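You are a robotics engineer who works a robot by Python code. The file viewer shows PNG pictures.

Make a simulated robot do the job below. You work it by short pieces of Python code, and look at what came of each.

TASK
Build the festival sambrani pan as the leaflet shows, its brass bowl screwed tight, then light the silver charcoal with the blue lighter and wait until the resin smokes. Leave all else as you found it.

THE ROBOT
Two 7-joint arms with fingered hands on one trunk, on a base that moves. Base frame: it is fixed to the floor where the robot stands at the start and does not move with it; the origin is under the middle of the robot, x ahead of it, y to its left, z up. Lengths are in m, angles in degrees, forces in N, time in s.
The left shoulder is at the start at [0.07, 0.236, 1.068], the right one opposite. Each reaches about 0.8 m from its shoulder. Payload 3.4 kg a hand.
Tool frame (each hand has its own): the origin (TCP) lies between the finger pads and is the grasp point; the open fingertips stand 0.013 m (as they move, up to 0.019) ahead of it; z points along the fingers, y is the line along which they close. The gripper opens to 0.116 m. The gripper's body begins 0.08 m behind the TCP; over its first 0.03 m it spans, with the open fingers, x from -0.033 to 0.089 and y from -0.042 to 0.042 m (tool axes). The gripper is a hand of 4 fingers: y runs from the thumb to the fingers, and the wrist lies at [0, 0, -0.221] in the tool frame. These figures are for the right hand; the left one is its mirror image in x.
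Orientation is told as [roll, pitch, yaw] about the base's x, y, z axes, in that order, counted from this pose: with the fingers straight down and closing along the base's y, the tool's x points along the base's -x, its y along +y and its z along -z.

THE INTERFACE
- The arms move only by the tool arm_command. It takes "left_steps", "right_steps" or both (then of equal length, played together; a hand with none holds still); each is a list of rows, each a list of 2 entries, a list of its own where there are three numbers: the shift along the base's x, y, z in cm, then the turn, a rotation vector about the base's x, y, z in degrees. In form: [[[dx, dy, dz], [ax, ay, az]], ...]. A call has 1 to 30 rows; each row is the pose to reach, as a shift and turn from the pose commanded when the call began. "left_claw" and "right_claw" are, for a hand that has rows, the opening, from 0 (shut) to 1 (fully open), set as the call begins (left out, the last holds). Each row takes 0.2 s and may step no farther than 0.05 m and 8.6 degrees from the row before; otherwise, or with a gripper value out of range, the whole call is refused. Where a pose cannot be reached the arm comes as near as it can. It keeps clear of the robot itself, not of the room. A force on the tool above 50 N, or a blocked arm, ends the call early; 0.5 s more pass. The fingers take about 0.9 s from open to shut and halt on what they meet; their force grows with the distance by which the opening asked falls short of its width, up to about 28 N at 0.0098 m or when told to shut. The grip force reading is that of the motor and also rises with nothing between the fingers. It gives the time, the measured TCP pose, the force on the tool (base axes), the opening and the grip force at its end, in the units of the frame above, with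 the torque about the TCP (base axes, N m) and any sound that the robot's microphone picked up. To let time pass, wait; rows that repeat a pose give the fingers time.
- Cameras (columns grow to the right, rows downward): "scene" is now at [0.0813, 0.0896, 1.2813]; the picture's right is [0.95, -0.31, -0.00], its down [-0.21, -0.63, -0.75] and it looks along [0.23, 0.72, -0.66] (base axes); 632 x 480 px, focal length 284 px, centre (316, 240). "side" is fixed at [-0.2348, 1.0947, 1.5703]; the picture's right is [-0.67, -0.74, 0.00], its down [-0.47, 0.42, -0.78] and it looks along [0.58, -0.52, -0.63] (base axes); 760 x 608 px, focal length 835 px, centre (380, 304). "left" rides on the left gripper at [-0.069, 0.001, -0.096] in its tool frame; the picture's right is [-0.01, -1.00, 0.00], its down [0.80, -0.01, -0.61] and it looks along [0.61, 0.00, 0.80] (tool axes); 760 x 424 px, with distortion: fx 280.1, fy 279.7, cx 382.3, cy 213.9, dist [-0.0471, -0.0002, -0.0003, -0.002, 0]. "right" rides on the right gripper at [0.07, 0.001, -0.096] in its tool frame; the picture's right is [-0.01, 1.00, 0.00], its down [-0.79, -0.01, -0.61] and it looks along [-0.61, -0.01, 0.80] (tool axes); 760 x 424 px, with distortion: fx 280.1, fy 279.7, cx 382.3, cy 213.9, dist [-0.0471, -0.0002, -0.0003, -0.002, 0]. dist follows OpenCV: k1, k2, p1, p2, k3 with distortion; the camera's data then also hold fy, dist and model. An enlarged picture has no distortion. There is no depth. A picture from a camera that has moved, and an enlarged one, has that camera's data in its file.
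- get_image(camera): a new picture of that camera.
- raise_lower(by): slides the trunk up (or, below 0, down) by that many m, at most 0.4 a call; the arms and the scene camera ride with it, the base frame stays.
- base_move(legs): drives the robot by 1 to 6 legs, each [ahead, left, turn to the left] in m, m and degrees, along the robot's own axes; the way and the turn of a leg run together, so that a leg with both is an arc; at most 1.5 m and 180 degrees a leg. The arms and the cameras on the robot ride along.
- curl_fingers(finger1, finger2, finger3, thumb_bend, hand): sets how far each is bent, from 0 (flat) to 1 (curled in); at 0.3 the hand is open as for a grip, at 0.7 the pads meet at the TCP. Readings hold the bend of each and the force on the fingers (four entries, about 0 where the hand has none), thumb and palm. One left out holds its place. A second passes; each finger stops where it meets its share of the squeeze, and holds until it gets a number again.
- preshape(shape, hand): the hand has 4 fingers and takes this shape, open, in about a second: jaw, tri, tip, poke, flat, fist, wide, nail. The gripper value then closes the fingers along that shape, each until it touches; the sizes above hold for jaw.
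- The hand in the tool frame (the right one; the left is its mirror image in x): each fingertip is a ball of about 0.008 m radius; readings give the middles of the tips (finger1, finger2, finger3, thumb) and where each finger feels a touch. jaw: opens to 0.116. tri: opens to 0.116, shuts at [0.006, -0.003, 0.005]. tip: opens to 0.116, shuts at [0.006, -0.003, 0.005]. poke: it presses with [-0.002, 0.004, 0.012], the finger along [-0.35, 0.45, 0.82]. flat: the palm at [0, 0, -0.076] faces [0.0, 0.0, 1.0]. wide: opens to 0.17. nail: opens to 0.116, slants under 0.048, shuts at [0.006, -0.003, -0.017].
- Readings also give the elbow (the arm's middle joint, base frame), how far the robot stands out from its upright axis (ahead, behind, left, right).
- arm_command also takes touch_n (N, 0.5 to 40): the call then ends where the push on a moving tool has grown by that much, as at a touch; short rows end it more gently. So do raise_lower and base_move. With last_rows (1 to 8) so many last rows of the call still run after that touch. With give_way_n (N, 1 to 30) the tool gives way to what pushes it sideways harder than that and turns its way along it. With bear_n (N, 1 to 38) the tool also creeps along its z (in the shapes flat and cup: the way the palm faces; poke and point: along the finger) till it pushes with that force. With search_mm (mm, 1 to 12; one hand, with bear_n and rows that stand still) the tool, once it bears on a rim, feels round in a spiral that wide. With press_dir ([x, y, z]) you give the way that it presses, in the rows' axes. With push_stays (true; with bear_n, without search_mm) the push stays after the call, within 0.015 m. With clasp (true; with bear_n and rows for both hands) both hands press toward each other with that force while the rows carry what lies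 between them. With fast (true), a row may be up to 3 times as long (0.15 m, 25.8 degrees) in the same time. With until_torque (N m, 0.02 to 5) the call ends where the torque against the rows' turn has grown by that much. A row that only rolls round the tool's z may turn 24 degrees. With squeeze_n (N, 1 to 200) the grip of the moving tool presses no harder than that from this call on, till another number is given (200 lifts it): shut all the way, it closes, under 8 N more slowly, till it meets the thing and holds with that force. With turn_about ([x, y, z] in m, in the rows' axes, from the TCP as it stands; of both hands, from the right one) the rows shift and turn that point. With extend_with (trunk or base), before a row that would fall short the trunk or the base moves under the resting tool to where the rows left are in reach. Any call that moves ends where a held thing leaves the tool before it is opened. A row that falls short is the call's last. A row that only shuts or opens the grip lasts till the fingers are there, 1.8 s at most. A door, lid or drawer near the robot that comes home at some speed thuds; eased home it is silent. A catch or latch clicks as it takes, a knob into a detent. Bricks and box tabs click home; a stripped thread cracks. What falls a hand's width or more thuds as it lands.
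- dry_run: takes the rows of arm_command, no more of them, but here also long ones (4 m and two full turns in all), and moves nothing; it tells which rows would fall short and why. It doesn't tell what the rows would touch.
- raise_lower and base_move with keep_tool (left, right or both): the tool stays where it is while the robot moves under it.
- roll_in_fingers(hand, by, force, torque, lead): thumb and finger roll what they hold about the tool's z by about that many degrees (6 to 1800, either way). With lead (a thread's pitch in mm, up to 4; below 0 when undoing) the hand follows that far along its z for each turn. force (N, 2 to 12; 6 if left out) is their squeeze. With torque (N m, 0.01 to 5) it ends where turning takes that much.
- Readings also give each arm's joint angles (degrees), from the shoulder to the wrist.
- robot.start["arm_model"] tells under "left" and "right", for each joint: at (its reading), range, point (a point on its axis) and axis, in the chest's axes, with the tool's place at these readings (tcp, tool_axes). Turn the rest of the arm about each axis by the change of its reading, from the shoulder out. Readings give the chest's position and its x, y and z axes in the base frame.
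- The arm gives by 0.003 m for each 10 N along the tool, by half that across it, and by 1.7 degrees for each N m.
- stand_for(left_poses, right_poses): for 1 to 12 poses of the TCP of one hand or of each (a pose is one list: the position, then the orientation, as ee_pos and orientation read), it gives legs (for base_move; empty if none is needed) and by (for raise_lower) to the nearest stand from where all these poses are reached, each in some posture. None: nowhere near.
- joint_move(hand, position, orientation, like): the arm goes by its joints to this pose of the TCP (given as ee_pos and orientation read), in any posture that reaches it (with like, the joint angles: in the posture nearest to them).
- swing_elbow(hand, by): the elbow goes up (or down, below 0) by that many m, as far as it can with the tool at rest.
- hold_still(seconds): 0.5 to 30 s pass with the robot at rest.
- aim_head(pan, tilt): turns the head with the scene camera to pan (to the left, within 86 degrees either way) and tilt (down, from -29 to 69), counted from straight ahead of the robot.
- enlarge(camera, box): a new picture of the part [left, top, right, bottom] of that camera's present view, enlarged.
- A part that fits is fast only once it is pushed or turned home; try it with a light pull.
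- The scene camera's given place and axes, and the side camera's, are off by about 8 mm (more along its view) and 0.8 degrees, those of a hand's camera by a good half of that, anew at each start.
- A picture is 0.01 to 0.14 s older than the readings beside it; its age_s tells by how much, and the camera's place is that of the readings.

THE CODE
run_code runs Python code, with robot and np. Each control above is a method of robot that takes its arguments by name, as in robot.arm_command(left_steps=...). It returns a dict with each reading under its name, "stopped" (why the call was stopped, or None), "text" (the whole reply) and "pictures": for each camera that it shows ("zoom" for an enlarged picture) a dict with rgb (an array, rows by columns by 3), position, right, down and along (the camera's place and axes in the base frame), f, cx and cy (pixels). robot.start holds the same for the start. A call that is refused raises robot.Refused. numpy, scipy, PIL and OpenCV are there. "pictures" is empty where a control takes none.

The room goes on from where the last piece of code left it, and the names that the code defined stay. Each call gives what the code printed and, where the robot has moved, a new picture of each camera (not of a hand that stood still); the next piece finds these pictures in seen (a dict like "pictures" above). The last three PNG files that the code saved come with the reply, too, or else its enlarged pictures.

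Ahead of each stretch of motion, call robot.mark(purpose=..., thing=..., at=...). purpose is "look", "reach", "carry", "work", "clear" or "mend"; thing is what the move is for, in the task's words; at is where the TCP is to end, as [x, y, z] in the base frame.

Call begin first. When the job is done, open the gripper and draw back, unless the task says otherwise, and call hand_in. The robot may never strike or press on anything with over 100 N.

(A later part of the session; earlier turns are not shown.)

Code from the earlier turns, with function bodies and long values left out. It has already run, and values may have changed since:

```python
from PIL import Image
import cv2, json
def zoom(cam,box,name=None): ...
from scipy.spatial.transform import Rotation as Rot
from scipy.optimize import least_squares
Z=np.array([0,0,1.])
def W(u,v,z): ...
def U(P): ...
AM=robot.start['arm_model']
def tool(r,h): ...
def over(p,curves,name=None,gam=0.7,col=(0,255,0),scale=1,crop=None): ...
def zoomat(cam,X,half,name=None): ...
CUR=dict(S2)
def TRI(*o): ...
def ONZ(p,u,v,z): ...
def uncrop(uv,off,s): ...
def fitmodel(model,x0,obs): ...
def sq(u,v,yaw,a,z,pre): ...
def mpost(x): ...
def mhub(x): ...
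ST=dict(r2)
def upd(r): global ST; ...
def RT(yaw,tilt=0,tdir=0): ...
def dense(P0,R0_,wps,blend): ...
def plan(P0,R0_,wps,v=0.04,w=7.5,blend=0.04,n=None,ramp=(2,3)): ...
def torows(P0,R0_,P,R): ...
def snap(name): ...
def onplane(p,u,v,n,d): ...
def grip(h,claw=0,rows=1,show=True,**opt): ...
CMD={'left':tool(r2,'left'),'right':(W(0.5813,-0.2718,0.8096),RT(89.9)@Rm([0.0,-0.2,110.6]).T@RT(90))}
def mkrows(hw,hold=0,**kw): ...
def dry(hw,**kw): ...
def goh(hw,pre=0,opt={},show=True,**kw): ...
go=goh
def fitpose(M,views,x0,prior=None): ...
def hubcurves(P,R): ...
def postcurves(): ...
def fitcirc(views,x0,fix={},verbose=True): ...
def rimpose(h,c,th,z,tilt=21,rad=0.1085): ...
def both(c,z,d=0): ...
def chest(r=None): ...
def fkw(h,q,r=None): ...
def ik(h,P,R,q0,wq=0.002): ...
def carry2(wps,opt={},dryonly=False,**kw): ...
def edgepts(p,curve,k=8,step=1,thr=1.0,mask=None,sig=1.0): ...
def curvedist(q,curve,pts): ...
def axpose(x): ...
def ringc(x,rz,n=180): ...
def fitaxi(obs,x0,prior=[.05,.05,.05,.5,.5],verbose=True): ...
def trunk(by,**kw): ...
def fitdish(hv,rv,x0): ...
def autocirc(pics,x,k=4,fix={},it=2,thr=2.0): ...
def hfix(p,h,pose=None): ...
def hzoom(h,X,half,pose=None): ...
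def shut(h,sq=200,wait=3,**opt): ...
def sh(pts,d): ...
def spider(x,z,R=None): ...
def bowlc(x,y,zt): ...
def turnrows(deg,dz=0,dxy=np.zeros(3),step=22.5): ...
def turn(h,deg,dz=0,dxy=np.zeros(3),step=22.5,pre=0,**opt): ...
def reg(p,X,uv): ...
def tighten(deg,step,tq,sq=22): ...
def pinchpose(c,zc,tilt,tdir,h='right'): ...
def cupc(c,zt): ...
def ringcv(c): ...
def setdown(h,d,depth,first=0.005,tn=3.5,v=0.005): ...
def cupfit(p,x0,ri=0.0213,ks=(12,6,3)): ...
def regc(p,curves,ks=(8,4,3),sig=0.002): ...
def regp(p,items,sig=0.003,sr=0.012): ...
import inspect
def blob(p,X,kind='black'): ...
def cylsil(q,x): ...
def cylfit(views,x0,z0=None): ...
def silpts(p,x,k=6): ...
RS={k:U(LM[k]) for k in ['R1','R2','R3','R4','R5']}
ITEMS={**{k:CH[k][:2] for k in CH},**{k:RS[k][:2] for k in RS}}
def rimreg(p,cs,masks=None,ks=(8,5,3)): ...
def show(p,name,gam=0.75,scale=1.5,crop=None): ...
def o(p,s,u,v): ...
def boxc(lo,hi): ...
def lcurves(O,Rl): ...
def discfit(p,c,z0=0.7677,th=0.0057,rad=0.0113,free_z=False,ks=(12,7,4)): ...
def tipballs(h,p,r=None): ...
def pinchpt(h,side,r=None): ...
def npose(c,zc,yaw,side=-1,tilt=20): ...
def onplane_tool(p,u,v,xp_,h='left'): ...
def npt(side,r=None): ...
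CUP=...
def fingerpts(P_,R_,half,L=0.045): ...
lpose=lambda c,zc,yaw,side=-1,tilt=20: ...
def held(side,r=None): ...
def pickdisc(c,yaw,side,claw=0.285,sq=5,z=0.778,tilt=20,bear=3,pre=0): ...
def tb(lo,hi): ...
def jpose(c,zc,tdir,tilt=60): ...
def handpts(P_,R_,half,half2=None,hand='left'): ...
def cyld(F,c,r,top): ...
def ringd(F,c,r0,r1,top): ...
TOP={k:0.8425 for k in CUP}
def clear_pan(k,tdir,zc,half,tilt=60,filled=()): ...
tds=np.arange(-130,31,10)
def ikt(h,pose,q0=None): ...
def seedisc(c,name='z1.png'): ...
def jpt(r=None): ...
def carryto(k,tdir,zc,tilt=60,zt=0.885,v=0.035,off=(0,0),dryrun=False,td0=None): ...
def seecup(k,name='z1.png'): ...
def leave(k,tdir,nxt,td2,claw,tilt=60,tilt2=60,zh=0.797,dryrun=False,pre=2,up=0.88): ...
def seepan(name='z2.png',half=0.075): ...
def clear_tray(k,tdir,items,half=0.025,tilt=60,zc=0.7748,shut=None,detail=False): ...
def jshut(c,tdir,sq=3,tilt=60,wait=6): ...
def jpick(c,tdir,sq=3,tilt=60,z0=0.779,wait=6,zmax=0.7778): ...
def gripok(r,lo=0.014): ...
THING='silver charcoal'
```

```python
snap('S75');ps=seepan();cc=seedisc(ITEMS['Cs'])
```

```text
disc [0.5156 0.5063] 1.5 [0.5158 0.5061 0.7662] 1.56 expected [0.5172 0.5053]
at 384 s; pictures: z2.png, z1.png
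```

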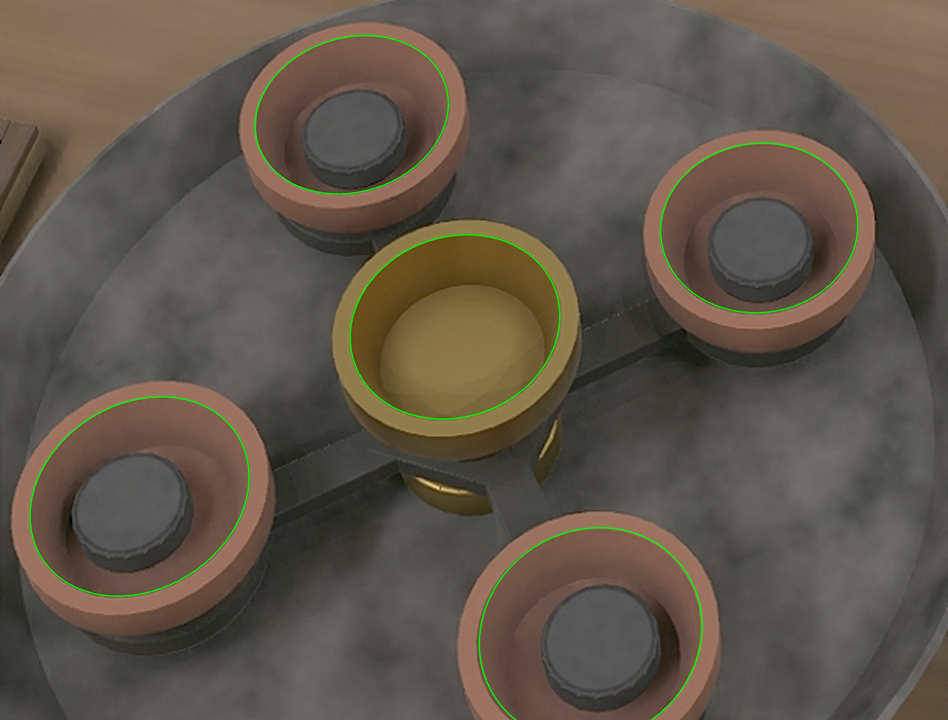

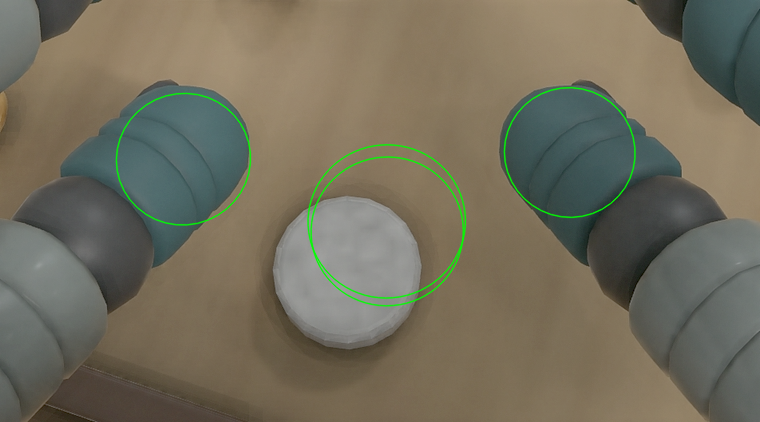

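```python
CMD['left']=tool(ST,'left');print(jpt())
def dtxt(hw,**kw):
    a,_=mkrows(hw,**kw);t=robot.dry_run(**a)['text'].split('\n');return len(list(a.values())[0]),' | '.join(l for l in t if 'fingertips' not in l)[:230]
cs=ITEMS['Cs']
for t,tl in ((-70,55),(-70,50),(-80,60),(-80,55),(-85,60),(-85,56),(-90,60),(-90,56),(-78,52)):
    print(t,tl,dtxt({'left':[jpose(cs,0.80,t,tl),jpose(cs,0.774,t,tl)]}))
pz=hzoom('left',W(*cs,0.773),0.03);print(discfit(pz,cs),discfit(pz,cs,free_z=True))
```

```text
[0.5148 0.4966 0.8137]
-70 55 (4, 'every row is in reach')
-70 50 (4, 'every row is in reach')
-80 60 (4, 'left hand would fall short: row 1, 2, 3, 4 (row 1: joint 3, 5 at its end (1 is at the shoulder); short by 0.004 m and 2.0 degrees; another posture of the arm reaches the last pose; with extend_with the robot looks for a place from')
-80 55 (5, 'every row is in reach')
-85 60 (5, 'left hand would fall short: row 2, 3, 4, 5 (row 2: joint 3, 5 at its end (1 is at the shoulder); short by 0.009 m and 7.0 degrees; another posture of the arm reaches the last pose; with extend_with the robot looks for a place from')
-85 56 (5, 'left hand would fall short: row 2, 3, 4, 5 (row 2: joint 3, 5 at its end (1 is at the shoulder); short by 0.008 m and 6.0 degrees; another posture of the arm reaches the last pose; with extend_with the robot looks for a place from')
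-90 60 (6, 'left hand would fall short: row 2, 3, 4, 5, 6 (row 2: joint 3, 5 at its end (1 is at the shoulder); short by 0.007 m and 6.0 degrees; another posture of the arm reaches the last pose; with extend_with the robot looks for a place f')
-90 56 (6, 'left hand would fall short: row 2, 3 (row 2: joint 3, 5 at its end (1 is at the shoulder); short by 0.006 m and 6.0 degrees; another posture of the arm reaches the last pose; with extend_with the robot looks for a place from which')
-78 52 (5, 'every row is in reach')
(array([0.5177, 0.503 , 0.7677, 0.7734, 0.0113]), np.float64(1.2116415698461651)) (array([0.5175, 0.5034, 0.7703, 0.776 , 0.0113]), np.float64(0.43047798559325656))
at 384 s; pictures: scene, side, 521_zoom.png
```

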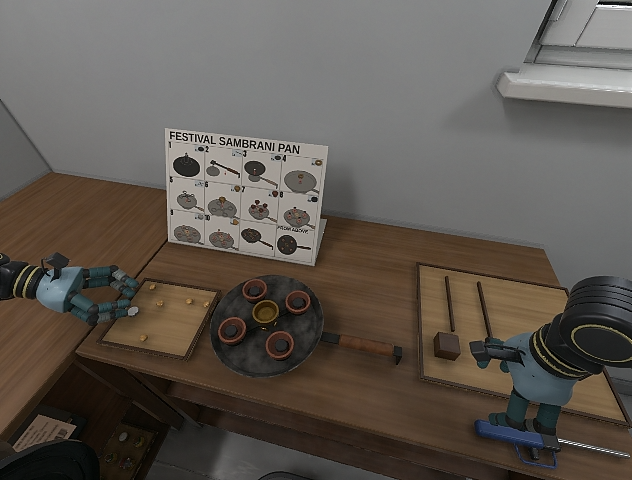

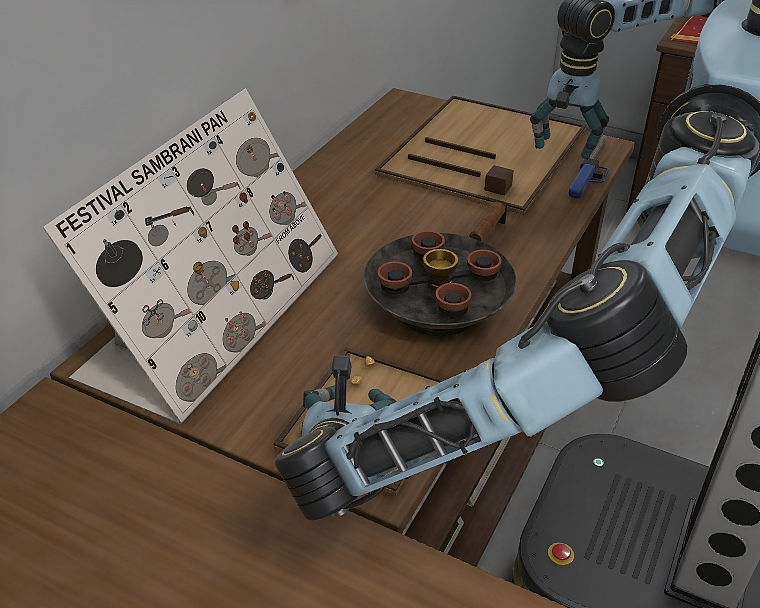

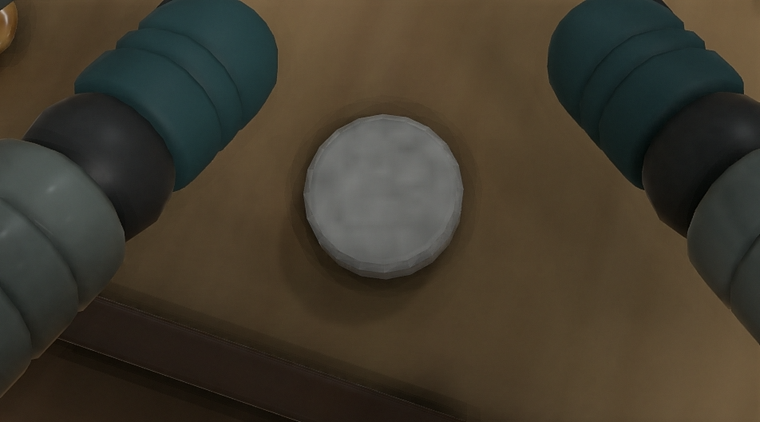

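```python
cc=np.array([0.5174,0.5038])
print(dtxt({'left':[jpose(cc,0.79,-72,54),jpose(cc,0.772,-72,54)]}))
r=go({'left':[jpose(cc,0.79,-72,54)]},v=0.012)
```

```text
(4, 'every row is in reach')
t 385.4 stopped: None base [0.1301, 0.0803, 20.7] chest z 1.1268
  left U [0.5205 0.4982 0.8071] rpy [0.2, -54.1, -51.6] F [-0.1, -0.3, -0.1] Tq [0.01, 0.0, 0.0] w 0.0309 gf 0.0 ff [0.0, 0.1, 0.0, 0.0, 0.0, 0.1] q [92.9, 89.2, -131.4, 70.1, 162.0, -74.0, -33.1]
  >> ["left joints allow a turn about the tool's z of: [130.0, -200.0]"]
   off mm [ 0.8  1.6 -0.9] deg [-0.1 -0.1  0.1] tips [[-0.0192, 0.024, 0.0052], [0.0187, 0.0233, 0.0037], [0.019, -0.0239, 0.0052], [-0.0195, -0.024, 0.0048]] touch None
at 385 s; pictures: scene, left, side
```

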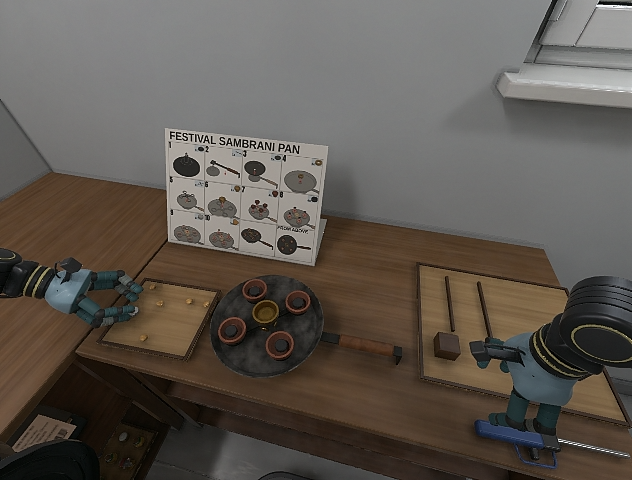

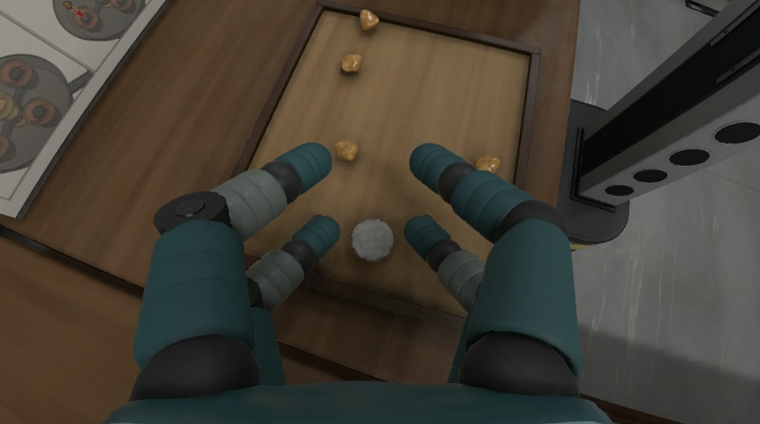

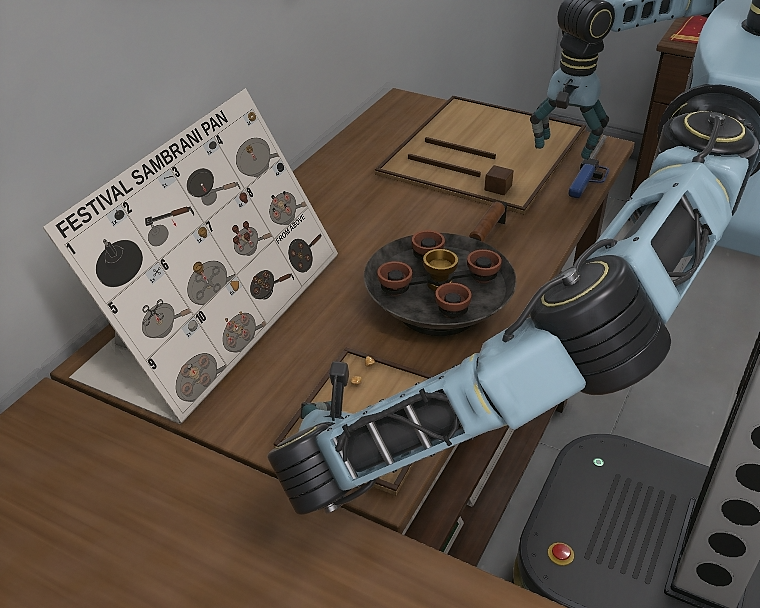

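```python
snap('S76');c1=seedisc(cc)
```

```text
disc [0.518  0.5033] 1.07 [0.5179 0.5036 0.7698] 0.43 expected [0.5174 0.5038]
at 385 s; pictures: z1.png
```

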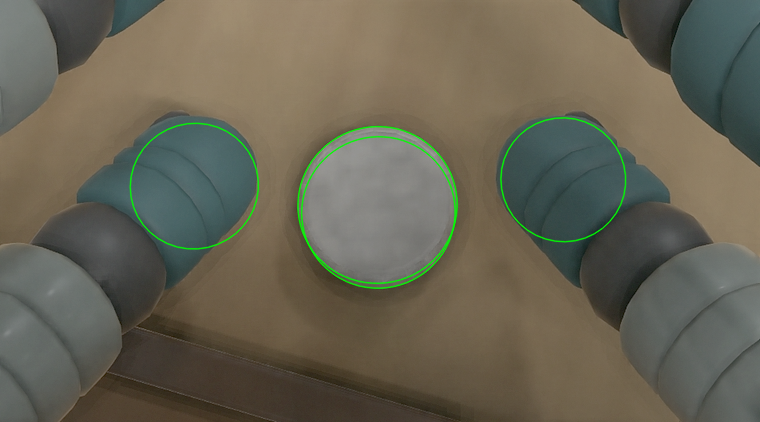

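```python
def gripok(r,lo=0.014,fmin=1.3):
    t=r['left_fingertips'];tc=r.get('left_touch') or [None]*4;ff=r['left_finger forces']
    ok=r['left_gripper_force']>2 and min(ff[1],ff[2])>fmin and (t[1][1]-t[2][1])/2>lo and tc[1] is not None and tc[2] is not None and (tc[1][0]+tc[2][0])/2<0.022
    print('grip ok',ok,ff[1:3],tc[1:3]);return ok
def carryto(k,tdir,zc,tilt=60,zt=0.885,v=0.035,off=(0,0)):
    P_,R_=CMD['left'];p0=U(P_+R_@np.array([0.019,0,0.0045]));c=CUP[k]+np.array(off)
    zd=U(R_[:,2]);t0=np.degrees(np.arctan2(zd[1],zd[0]));tl0=np.degrees(np.arccos(-zd[2]))
    m=p0[:2]+(c-p0[:2])*0.12;m2=p0[:2]+(c-p0[:2])*0.5
    hw={'left':[jpose(m,0.865,t0+(tdir-t0)*0.15,tl0),jpose(m2,zt+0.003,t0+(tdir-t0)*0.6,tilt),jpose(c,zt-0.003,tdir,tilt),jpose(c,zc,tdir,tilt)]}
    n,t=dtxt(hw,v=v,blend=0.03,ramp=(3,4))
    if not t.startswith('every row'): print('NOT MOVED',t);return ST
    robot.mark(purpose='carry',thing=THING,at=[float(a) for a in hw['left'][-1][0]])
    return go(hw,v=v,blend=0.03,ramp=(3,4))
def liftcheck(k,tdir,tilt,lo=0.014):
    robot.mark(purpose='carry',thing=THING,at=[float(a) for a in jpose(CUP[k],TOP[k]+0.01,tdir,tilt)[0]])
    go({'left':[(CMD['left'][0]+0.012*Z,None)]},v=0.006,ramp=(1.5,1),show=False);return gripok(ST,lo)
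cc=np.array([0.5179,0.5036])
r=jpick(cc,-72,tilt=54,z0=0.7805,zmax=0.7782)
THING='silver charcoal to the brass bowl'
if gripok(r) and liftcheck('bw',-80,54): r=carryto('bw',-80,0.8665,tilt=54,zt=0.89)
```

```text
touch at [0.517  0.5048 0.7778] True [0.1, 0.1, 0.5, 0.0, 0.1, 0.0] [None, None, [0.0229, -0.0253, 0.0145], None]
t 390.1 stopped: None base [0.1301, 0.0803, 20.7] chest z 1.1268
  left U [0.519  0.4976 0.7961] rpy [0.1, -53.9, -51.6] F [-1.4, 2.0, 2.3] Tq [0.0, 0.06, -0.06] w 0.0032 gf 3.3 ff [0.0, 4.2, 5.5, 0.0, 0.0, 0.0] q [78.8, 87.3, -120.0, 68.2, 164.3, -73.4, -35.5]
  >> ["left joints allow a turn about the tool's z of: [130.0, -200.0]"]
   tips [[-0.0191, 0.0055, 0.0051], [0.0195, 0.0178, 0.0049], [0.0186, -0.0153, 0.0047], [-0.0189, -0.0072, 0.0049]] touch [None, [0.0199, 0.0131, 0.0056], [0.0212, -0.011, 0.0076], None]
[0.5167 0.5048 0.7781]
grip ok True [4.2, 5.5] [[0.0199, 0.0131, 0.0056], [0.0212, -0.011, 0.0076]]
grip ok True [3.5, 3.6] [[0.0197, 0.0121, 0.0059], [0.0195, -0.009, 0.0052]]
t 394.5 stopped: None base [0.1301, 0.0803, 20.7] chest z 1.1278
  left U [0.54   0.1854 0.8835] rpy [0.1, -54.1, -59.2] F [0.0, -0.1, 0.3] Tq [0.01, 0.02, -0.02] w 0.0 gf 3.0 ff [0.0, 0.0, 0.1, 0.0, 0.0, 0.0] q [77.2, 83.5, -99.3, 123.7, 129.3, -37.9, 19.3]
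  >> ["left joints allow a turn about the tool's z of: [190.0, -150.0]", 'heard: thud']
   off mm [-1.2 -0.3 -1. ] deg [-0.1 -0.1  0.4] tips [[-0.0187, 0.0058, 0.0058], [0.0192, 0.008, 0.0042], [0.0189, -0.0052, 0.0054], [-0.0194, -0.0053, 0.0053]] touch None
at 395 s; pictures: scene, left, side
```

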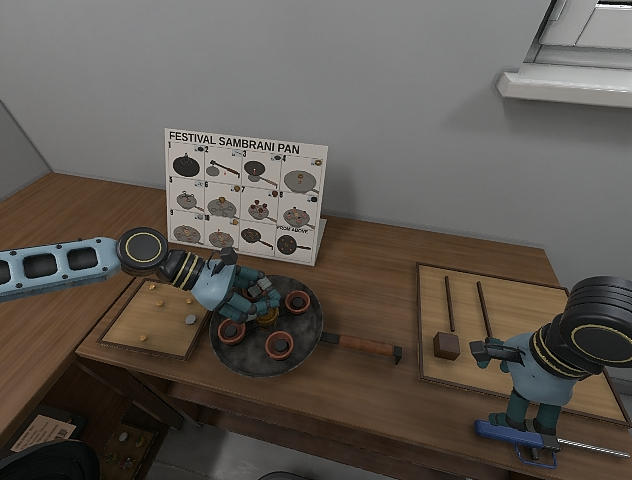

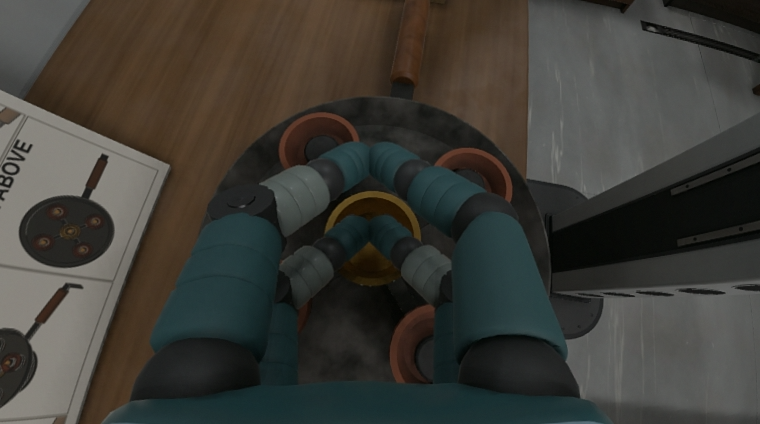

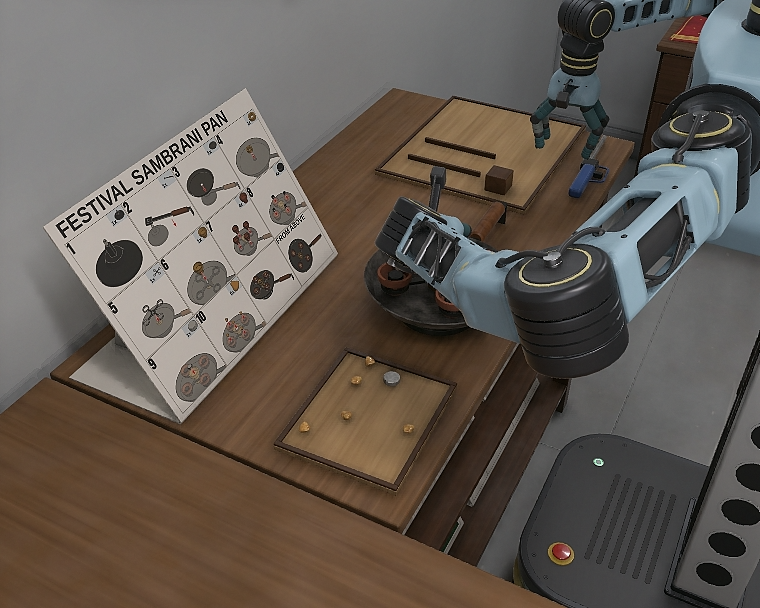

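```python
snap('S77')
x0=ONZ(CUR['side'],392,378,0.771);print(x0)
pa=zoomat('side',W(x0[0],x0[1]+0.015,0.772),0.05);pb=zoomat('scene',W(x0[0],x0[1]+0.015,0.772),0.06)
x=np.array([x0[0],x0[1],0.7677,0.7734,0.0113])
for kk in (14,8,5): x,e=cylfit([(p,silpts(p,x,kk)) for p in (pa,pb)],x)
print(x,e);ITEMS['Cs']=x[:2]
cv_=[W(*RS[k])[None] for k in RS]
over(pa,cv_,'z1.png',scale=1.3);over(pb,cv_,'z2.png',scale=1.4)
for tl in (60,66,70):
    print(tl,tds);print('  ',np.round([1e3*clear_tray('Cs',t,ITEMS,half=0.0237,tilt=tl,zc=0.774) for t in tds]).astype(int))
```

```text
[0.528  0.3686 0.771 ]
[0.528  0.3696 0.7674 0.7736 0.0115] 0.4700087647963878
60 [-130 -120 -110 -100  -90  -80  -70  -60  -50  -40  -30  -20  -10    0
   10   20   30]
   [-4 -1  2  2 -2 -2  1  5  3  0 -2 -3 -3 -3 -3 -4 -7]
66 [-130 -120 -110 -100  -90  -80  -70  -60  -50  -40  -30  -20  -10    0
   10   20   30]
   [-5 -1  2 -1 -4 -4  0  5  3  0 -2 -3 -3 -3 -3 -4 -8]
70 [-130 -120 -110 -100  -90  -80  -70  -60  -50  -40  -30  -20  -10    0
   10   20   30]
   [-6 -2  2 -3 -6 -5  0  5  2  0 -2 -3 -3 -3 -3 -4 -8]
at 397 s; pictures: z1.png, z2.png
```

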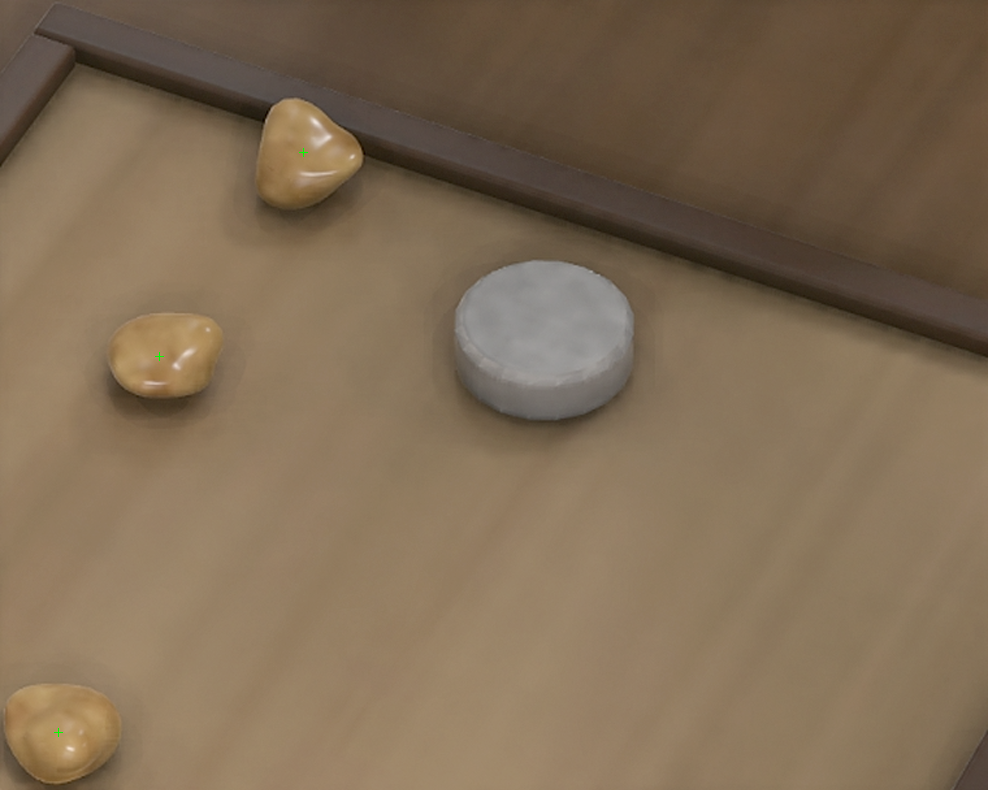

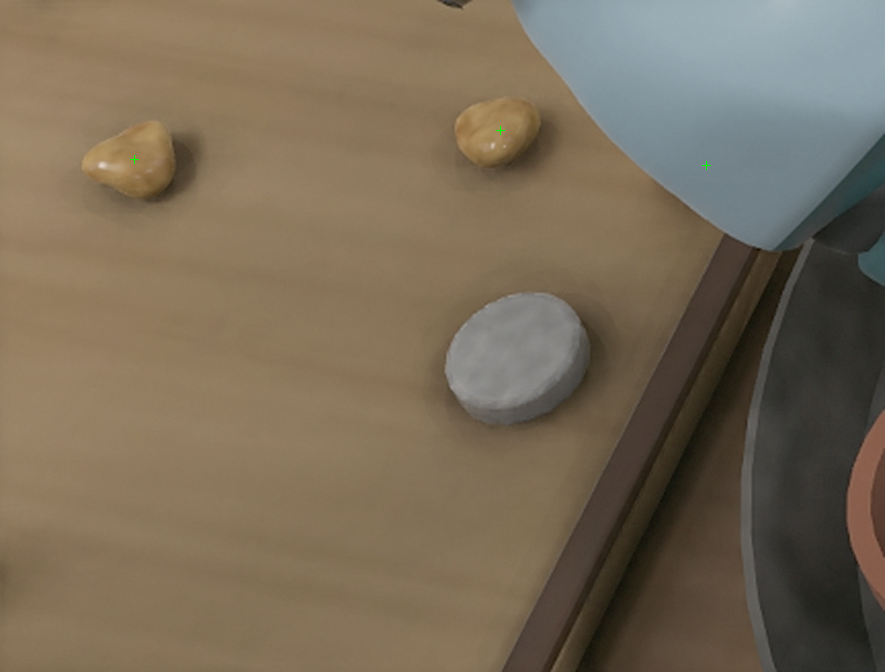

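```python
def handpts(P_,R_,half,half2=None,hand='left'):
    out=[];sg=1 if hand=='left' else -1
    for sx,hf in ((1,half),(-1,half if half2 is None else half2)):
        k=(hf-0.025)
        J=[(hf,0.0045,0.008),(0.0325+0.78*k,-0.0095-0.08*k,0.0088),(0.052+0.45*k,-0.034-0.2*k,0.009),(0.052+0.45*k,-0.034-0.2*k,0.0125),(0.028,-0.076,0.0115)]
        for sy in (-1,1):
            for a,b in zip(J[:-1],J[1:]):
                for s in np.linspace(0,1,6):
                    y,z,rr=(1-s)*np.array(a)+s*np.array(b);out.append([sg*sx*0.019,sy*y,z,rr])
            for dx in (-0.003,0.003): out+=[[sg*sx*0.019+dx,sy*(hf+0.0015),0.0135,0.001],[sg*sx*0.019+dx,sy*(hf+0.007),0.006,0.001]]
    for x in (-0.025,0,0.025):
        for y in (-0.033,-0.016,0,0.016,0.033):
            for z in (-0.084,-0.1,-0.115): out.append([x,y,z,0.009])
    for z in (-0.1,-0.11,-0.12): out.append([sg*0.044,0,z,0.008])
    out+=[[-sg*0.072,0,-0.1,0.02],[-sg*0.045,0,-0.115,0.01]]+[[0,0,z,0.034] for z in (-0.14,-0.17)]+[[0,0,-0.221,0.05]]
    out=np.array(out);return np.c_[np.array([U(P_+R_@p) for p in out[:,:3]]),out[:,3]]
IT2={k:ITEMS[k] for k in RS}
print('  ',tds)
for k in RS: print(k,np.round([1e3*clear_tray(k,t,IT2,half=0.020,tilt=62,zc=0.7745) for t in tds]).astype(int))
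def q5rng(pose,dz=0,h='left'):
    """q5 needed over the elbow's swivel, ignoring its limit"""
    lo,hi=np.array(AM[h]['range']).T.copy();lo[4],hi[4]=-260,260;P_,R_=pose;P_=P_-dz*Z;out=[];q=np.array([60,90,-95,100,150,-50,-15.])
    for q3 in (-60,-80,-100,-120,-140):
        def f(q):
            p,Rq,_=fkw(h,q);return np.concatenate([(p-P_)*1000,Rot.from_matrix(Rq@R_.T).as_rotvec(degrees=True)*2,[(q[2]-q3)*0.3]])
        s=least_squares(f,np.clip(q,lo+.01,hi-.01),bounds=(lo,hi));out.append((int(s.x[4]),int(s.x[5])) if np.linalg.norm(s.fun[:6])<2 else None)
    return out
for dz in (0,-0.05,-0.1):
    print('trunk',dz)
    for k,t,tl in (('Cs',-60,65),('R1',-10,62),('R2',-60,62),('R3',-90,62),('R4',-85,62),('R5',-80,62)): print('  ',k,t,q5rng(jpose(ITEMS[k],0.775,t,tl),dz))
print(ST['trunk travel'] if 'trunk travel' in ST else [l for l in ST['text'].split('\n') if 'trunk' in l]);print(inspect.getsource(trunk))
```

```text
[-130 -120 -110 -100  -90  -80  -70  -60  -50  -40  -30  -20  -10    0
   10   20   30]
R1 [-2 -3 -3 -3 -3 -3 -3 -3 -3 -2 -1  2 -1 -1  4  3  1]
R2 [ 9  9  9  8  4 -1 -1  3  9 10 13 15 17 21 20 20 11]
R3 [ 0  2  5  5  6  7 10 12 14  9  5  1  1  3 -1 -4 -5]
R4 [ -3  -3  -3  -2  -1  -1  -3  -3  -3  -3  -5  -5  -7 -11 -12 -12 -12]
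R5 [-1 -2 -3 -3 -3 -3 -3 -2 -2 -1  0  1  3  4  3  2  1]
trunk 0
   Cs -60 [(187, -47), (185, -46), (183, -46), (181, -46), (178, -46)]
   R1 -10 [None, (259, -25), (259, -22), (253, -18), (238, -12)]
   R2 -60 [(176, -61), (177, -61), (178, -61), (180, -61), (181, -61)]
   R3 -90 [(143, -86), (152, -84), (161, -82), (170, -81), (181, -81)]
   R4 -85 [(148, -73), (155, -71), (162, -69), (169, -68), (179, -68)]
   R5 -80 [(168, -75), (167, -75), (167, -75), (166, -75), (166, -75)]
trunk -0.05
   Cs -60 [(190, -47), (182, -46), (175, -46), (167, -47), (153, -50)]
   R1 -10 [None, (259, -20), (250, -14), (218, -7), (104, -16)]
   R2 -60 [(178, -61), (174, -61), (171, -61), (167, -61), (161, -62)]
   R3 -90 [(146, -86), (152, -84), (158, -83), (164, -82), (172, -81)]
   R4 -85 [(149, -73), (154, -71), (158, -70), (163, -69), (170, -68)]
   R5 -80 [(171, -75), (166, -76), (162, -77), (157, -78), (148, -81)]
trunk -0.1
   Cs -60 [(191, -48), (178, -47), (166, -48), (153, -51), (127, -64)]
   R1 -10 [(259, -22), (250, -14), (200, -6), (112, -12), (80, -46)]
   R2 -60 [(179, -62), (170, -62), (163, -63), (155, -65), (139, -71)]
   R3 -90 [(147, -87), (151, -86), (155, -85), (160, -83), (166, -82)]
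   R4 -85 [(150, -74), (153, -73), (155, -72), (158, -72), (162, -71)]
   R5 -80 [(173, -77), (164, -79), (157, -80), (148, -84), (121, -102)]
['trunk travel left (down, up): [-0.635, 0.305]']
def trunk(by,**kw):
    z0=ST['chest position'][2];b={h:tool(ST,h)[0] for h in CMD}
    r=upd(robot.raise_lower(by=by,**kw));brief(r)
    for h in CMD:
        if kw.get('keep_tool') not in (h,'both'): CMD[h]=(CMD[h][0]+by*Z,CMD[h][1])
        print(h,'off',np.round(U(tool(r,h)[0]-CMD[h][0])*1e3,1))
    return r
at 397 s; pictures: none, as the robot has not moved
```

```python
for dz in (-0.08,-0.11):
    P_,R_=CMD['right'];print(dz,'right',*ikt('right',(P_-dz*Z,R_)))
    for k,t,tl in (('bw',-80,65),('nr',-115,60),('nl',-80,62),('fl',-85,62),('fr',-60,62)): print('  ',k,t,q5rng(jpose(CUP[k],0.853,t,tl),dz))
    for k,t,tl in (('Cs',-60,65),('R1',-20,62),('R1',10,62),('R2',-45,62),('R3',-65,62),('R4',-87,62),('R5',0,62),('R5',-20,62)): print('  ',k,t,q5rng(jpose(ITEMS[k],0.775,t,tl),dz))
print(ST['left_elbow'] if 'left_elbow' in ST else [k for k in ST])
```

```text
-0.08 right [  64   73  -54  137   93 -103   60] 0.0
   bw -80 [(147, -43), (147, -43), (148, -43), (148, -42), (149, -42)]
   nr -115 [(134, -74), (140, -70), (146, -66), (153, -63), (163, -60)]
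   nl -80 [(159, -47), (151, -50), (145, -52), (139, -55), (129, -62)]
   fl -85 [(142, -61), (146, -59), (150, -57), (155, -56), (162, -54)]
   fr -60 [(91, -24), (93, -21), (96, -18), (99, -15), (106, -10)]
   Cs -60 [(191, -47), (180, -47), (170, -47), (159, -49), (138, -57)]
   R1 -20 [(239, -30), (217, -23), (191, -19), (155, -21), (99, -46)]
   R1 10 [(144, 35), (151, 30), (159, 26), (172, 24), (202, 27)]
   R2 -45 [(204, -47), (187, -44), (173, -44), (157, -47), (115, -67)]
   R3 -65 [(168, -56), (165, -56), (162, -56), (159, -57), (154, -58)]
   R4 -87 [(149, -76), (153, -74), (156, -73), (160, -72), (166, -71)]
   R5 0 [None, None, (107, 35), (110, 16), (212, 5)]
   R5 -20 [(259, -54), (254, -46), (233, -29), (161, -20), (125, -30)]
-0.11 right [  68   71  -52  135   98 -107   61] 0.0
   bw -80 [(147, -45), (147, -45), (147, -45), (146, -45), (146, -45)]
   nr -115 [(137, -75), (142, -71), (148, -68), (154, -65), (164, -62)]
   nl -80 [(158, -50), (150, -53), (144, -55), (138, -59), (128, -67)]
   fl -85 [(142, -62), (146, -61), (150, -59), (154, -58), (160, -56)]
   fr -60 [(94, -27), (96, -24), (99, -22), (102, -19), (107, -15)]
   Cs -60 [(191, -48), (176, -48), (164, -49), (151, -52), (120, -70)]
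   R1 -20 [(237, -30), (206, -21), (170, -20), (132, -26), (92, -55)]
   R1 10 [(148, 32), (160, 26), (174, 24), (193, 25), (220, 43)]
   R2 -45 [(204, -48), (183, -45), (165, -46), (145, -51), (110, -74)]
   R3 -65 [(168, -56), (163, -57), (158, -58), (154, -59), (145, -62)]
   R4 -87 [(149, -77), (152, -76), (155, -75), (157, -74), (162, -73)]
   R5 0 [None, None, None, None, None]
   R5 -20 [(259, -57), (251, -45), (217, -25), (127, -30), (128, -30)]
[0.0723, 0.5958, 1.1121]
at 397 s; pictures: none, as the robot has not moved
```

```python
cs=ITEMS['Cs']
hw={'left':[jpose(CUP['bw']+np.array([0,0.01]),0.888,-79,55),jpose(cs,0.888,-62,65)]}
n,t=dtxt(hw,blend=0.02);print(n,t)
if t.startswith('every'):
    robot.mark(purpose='mend',thing='silver charcoal',at=[float(a) for a in jpose(cs,0.776,-62,65)[0]])
    r=go(hw,blend=0.02,opt=dict(left_claw=0.27))
    r=trunk(-0.09,keep_tool='right')
    print(dtxt({'left':[jpose(cs,0.772,-62,65)]}))
```

```text
7 every row is in reach
t 401.6 stopped: None base [0.1301, 0.0802, 20.7] chest z 1.1287
  left U [0.5288 0.3669 0.9063] rpy [0.2, -65.1, -41.6] F [0.0, -0.3, -0.1] Tq [0.0, 0.0, 0.0] w 0.0323 gf 0.1 ff [0.1, 0.0, 0.0, 0.1, 0.0, 0.1] q [79.9, 108.5, -105.7, 111.6, 160.0, -52.0, -13.0]
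  >> ["left joints allow a turn about the tool's z of: [190.0, -180.0]"]
   off mm [-1.1  0.7 -0.8] deg [-0.  -0.1  0.1] tips [[-0.0187, 0.0225, 0.0045], [0.0186, 0.0243, 0.0039], [0.0188, -0.0225, 0.0035], [-0.0186, -0.0244, 0.0052]] touch None
t 403.6 stopped: None base [0.1301, 0.0803, 20.7] chest z 1.037
  left U [0.5287 0.3653 0.8172] rpy [0.0, -65.0, -41.5] F [0.8, 0.5, 0.3] Tq [-0.04, 0.0, -0.01] w 0.0323 gf 0.1 ff [0.1, 0.0, 0.0, 0.0, 0.0, 0.0] q [80.1, 108.6, -105.7, 111.8, 159.8, -52.0, -12.7]
  right U [ 0.4839 -0.2165  0.8644] rpy [0.2, 0.0, -67.0] F [-0.8, -0.2, -0.2] Tq [-0.02, 0.03, 0.0] w 0.0667 gf 0.1 ff [0.0, 0.0, 0.0, 0.0, 0.1, 0.0] q [65.0, 73.8, -53.0, 137.0, 94.6, -103.5, 59.1]
left off [-1.2 -0.8  0.1]
right off [-1.1 -1.5 -0.6]
(3, 'every row is in reach')
at 404 s; pictures: scene, left, side
```

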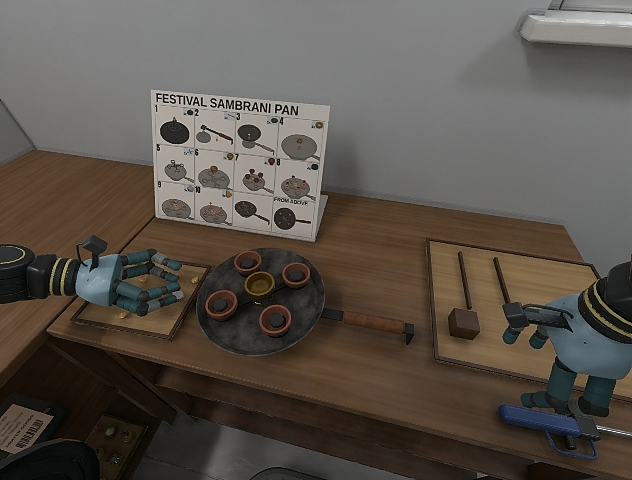

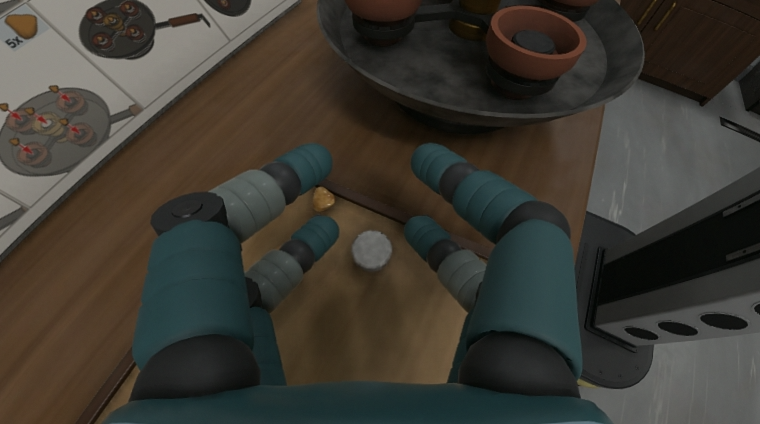

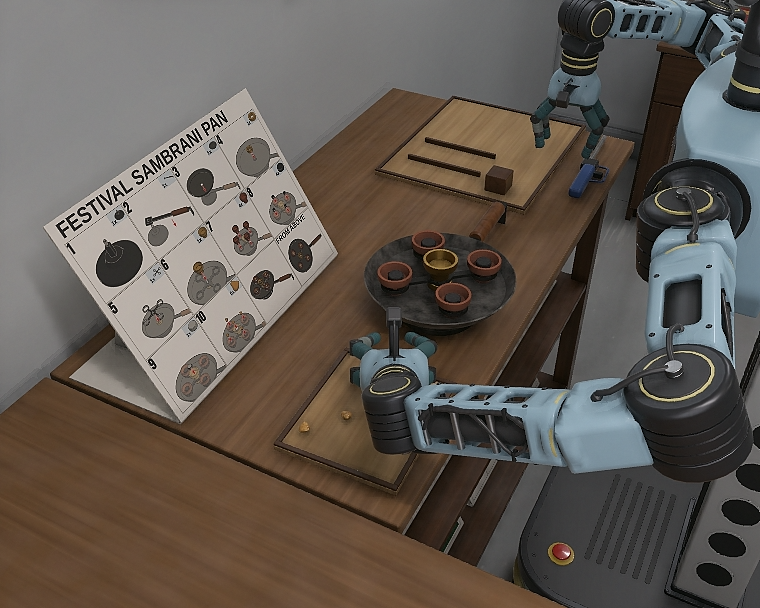

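```python
snap('S78');cc=seedisc(cs,'z2.png')
def jpick(c,tdir,sq=3,tilt=60,z0=0.779,wait=6,zmax=0.7778,bear=3):
    r=go({'left':[jpose(c,z0,tdir,tilt)]},v=0.01,show=False)
    r=upd(robot.arm_command(left_steps=[[[0,0,0],[0,0,0]]]*5,bear_n=bear,press_dir=[0,0,-1]));z1=jpt()[2];print('press at',jpt(),r['left_ft_force'],r['left_finger forces'],r.get('left_touch'))
    CMD['left']=jpose(c,z1,tdir,tilt)
    if z1>zmax: return r
    r=shut('left',sq,wait=wait,bear_n=bear,press_dir=[0,0,-1]);print(jpt());CMD['left']=jpose(c,(z1+jpt()[2])/2,tdir,tilt);return r
r=jpick(cc,-62,tilt=65,z0=0.7775)
```

```text
disc [0.5296 0.3688] 0.77 [0.5293 0.3692 0.7692] 0.41 expected [0.528  0.3696]
press at [0.529  0.3687 0.7754] [-0.5, -0.4, 3.2] [0.0, 1.0, 2.7, 0.0, 0.0, 0.0] [None, [0.0229, 0.0261, 0.0143], [0.0228, -0.0249, 0.0141], None]
t 408.8 stopped: None base [0.1301, 0.0802, 20.7] chest z 1.0371
  left U [0.5314 0.3653 0.7946] rpy [0.0, -65.1, -41.5] F [0.9, 0.2, 2.9] Tq [-0.01, 0.02, 0.01] w 0.0039 gf 3.1 ff [0.1, 4.3, 4.7, 0.1, 0.0, 0.0] q [79.9, 106.0, -109.6, 109.4, 162.3, -50.6, -17.5]
  >> ["left joints allow a turn about the tool's z of: [190.0, -190.0]"]
   tips [[-0.019, 0.0078, 0.0038], [0.0192, 0.0133, 0.0038], [0.0198, -0.0195, 0.0052], [-0.0187, -0.0048, 0.0042]] touch [None, [0.0201, 0.0093, 0.0074], [0.0203, -0.0169, 0.0065], None]
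[0.5296 0.3687 0.7755]
at 409 s; pictures: scene, left, side, z2.png
```

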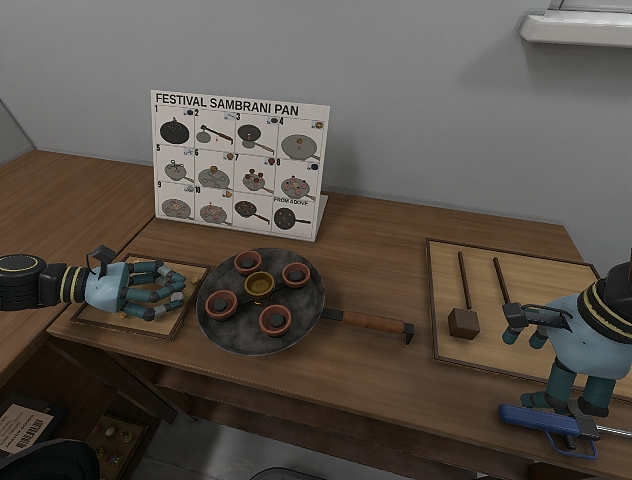

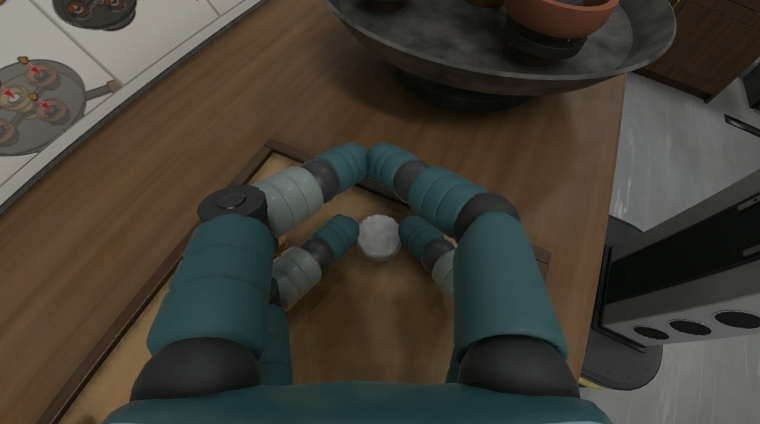

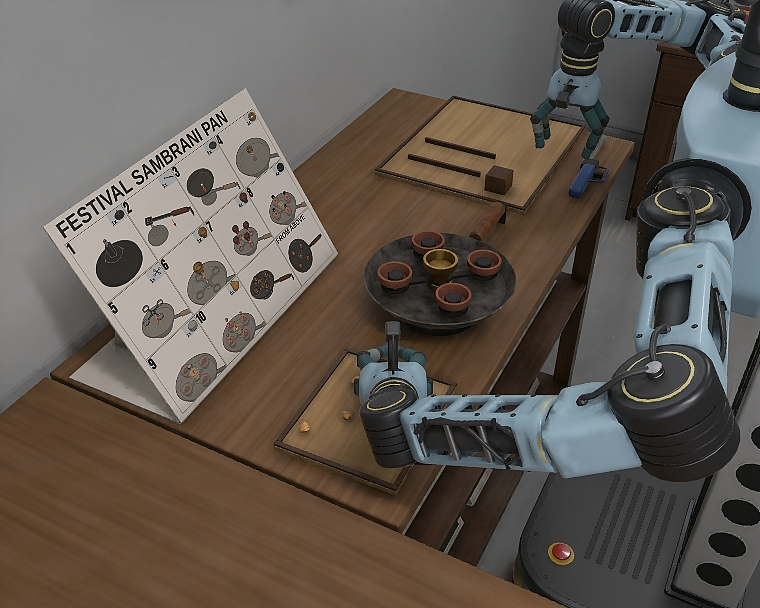

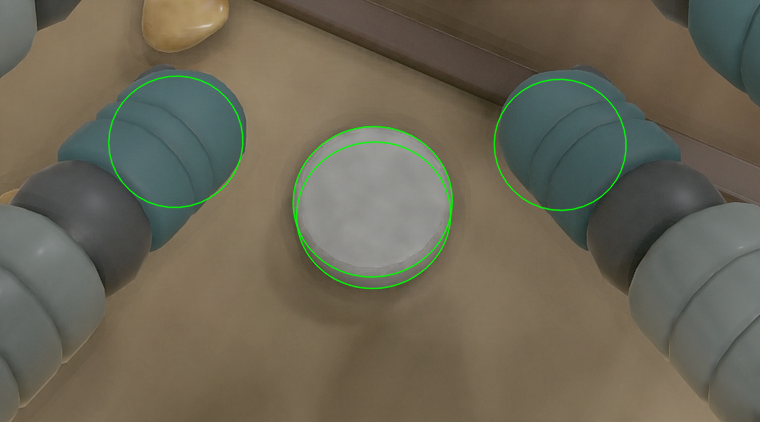

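```python
THING='silver charcoal to the brass bowl'
robot.mark(purpose='carry',thing=THING,at=[float(a) for a in jpose(CUP['bw'],0.864,-80,65)[0]])
r=go({'left':[(CMD['left'][0]+0.008*Z,None)]},v=0.004,ramp=(1.5,1),opt=dict(squeeze_n=2))
def watch(sec=2.0,name='z1.png'):
    def pic():
        p=zoom('left',[325,205,425,265]);return p['rgb']
    a=pic();r=upd(robot.hold_still(seconds=sec));b=pic()
    print('after',sec,'s: gf',r['left_gripper_force'],'ff',r['left_finger forces'],r['left_fingertips'][1:3],(r.get('left_touch') or [0]*4)[1:3])
    g=lambda im:cv2.GaussianBlur(cv2.cvtColor(im,cv2.COLOR_RGB2GRAY).astype(np.float32),(0,0),1.5)
    A,B=g(a),g(b);B*=A.mean()/B.mean();D=np.clip(128+6*(B-A),0,255).astype(np.uint8)
    Image.fromarray(np.vstack([(255*(b/255.)**0.6).astype(np.uint8),np.stack([D]*3,2)])).save(name);return r
r=watch(2.0)
```

```text
t 409.9 stopped: None base [0.1301, 0.0803, 20.7] chest z 1.037
  left U [0.5321 0.3657 0.8026] rpy [0.0, -65.0, -41.5] F [-0.2, -0.5, 0.3] Tq [0.01, 0.03, 0.03] w 0.0031 gf 2.2 ff [0.0, 2.7, 2.6, 0.0, 0.0, 0.0] q [79.8, 106.8, -108.2, 110.3, 161.5, -50.9, -16.0]
  >> ["left joints allow a turn about the tool's z of: [190.0, -190.0]"]
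   off mm [0.8 0.2 0.1] deg [0. 0. 0.] tips [[-0.0186, 0.0084, 0.0053], [0.0184, 0.0144, 0.0053], [0.0198, -0.0195, 0.0052], [-0.0187, -0.0048, 0.0042]] touch [None, [0.0193, 0.0082, 0.0055], [0.0193, -0.0135, 0.0047], None]
after 2.0 s: gf 1.8 ff [0.0, 2.7, 2.7, 0.0, 0.1, 0.0] [[0.0184, 0.0144, 0.0053], [0.0198, -0.0195, 0.0052]] [[0.0194, 0.0076, 0.0057], [0.0189, -0.0147, 0.0047]]
at 412 s; pictures: scene, left, side, z1.png
```

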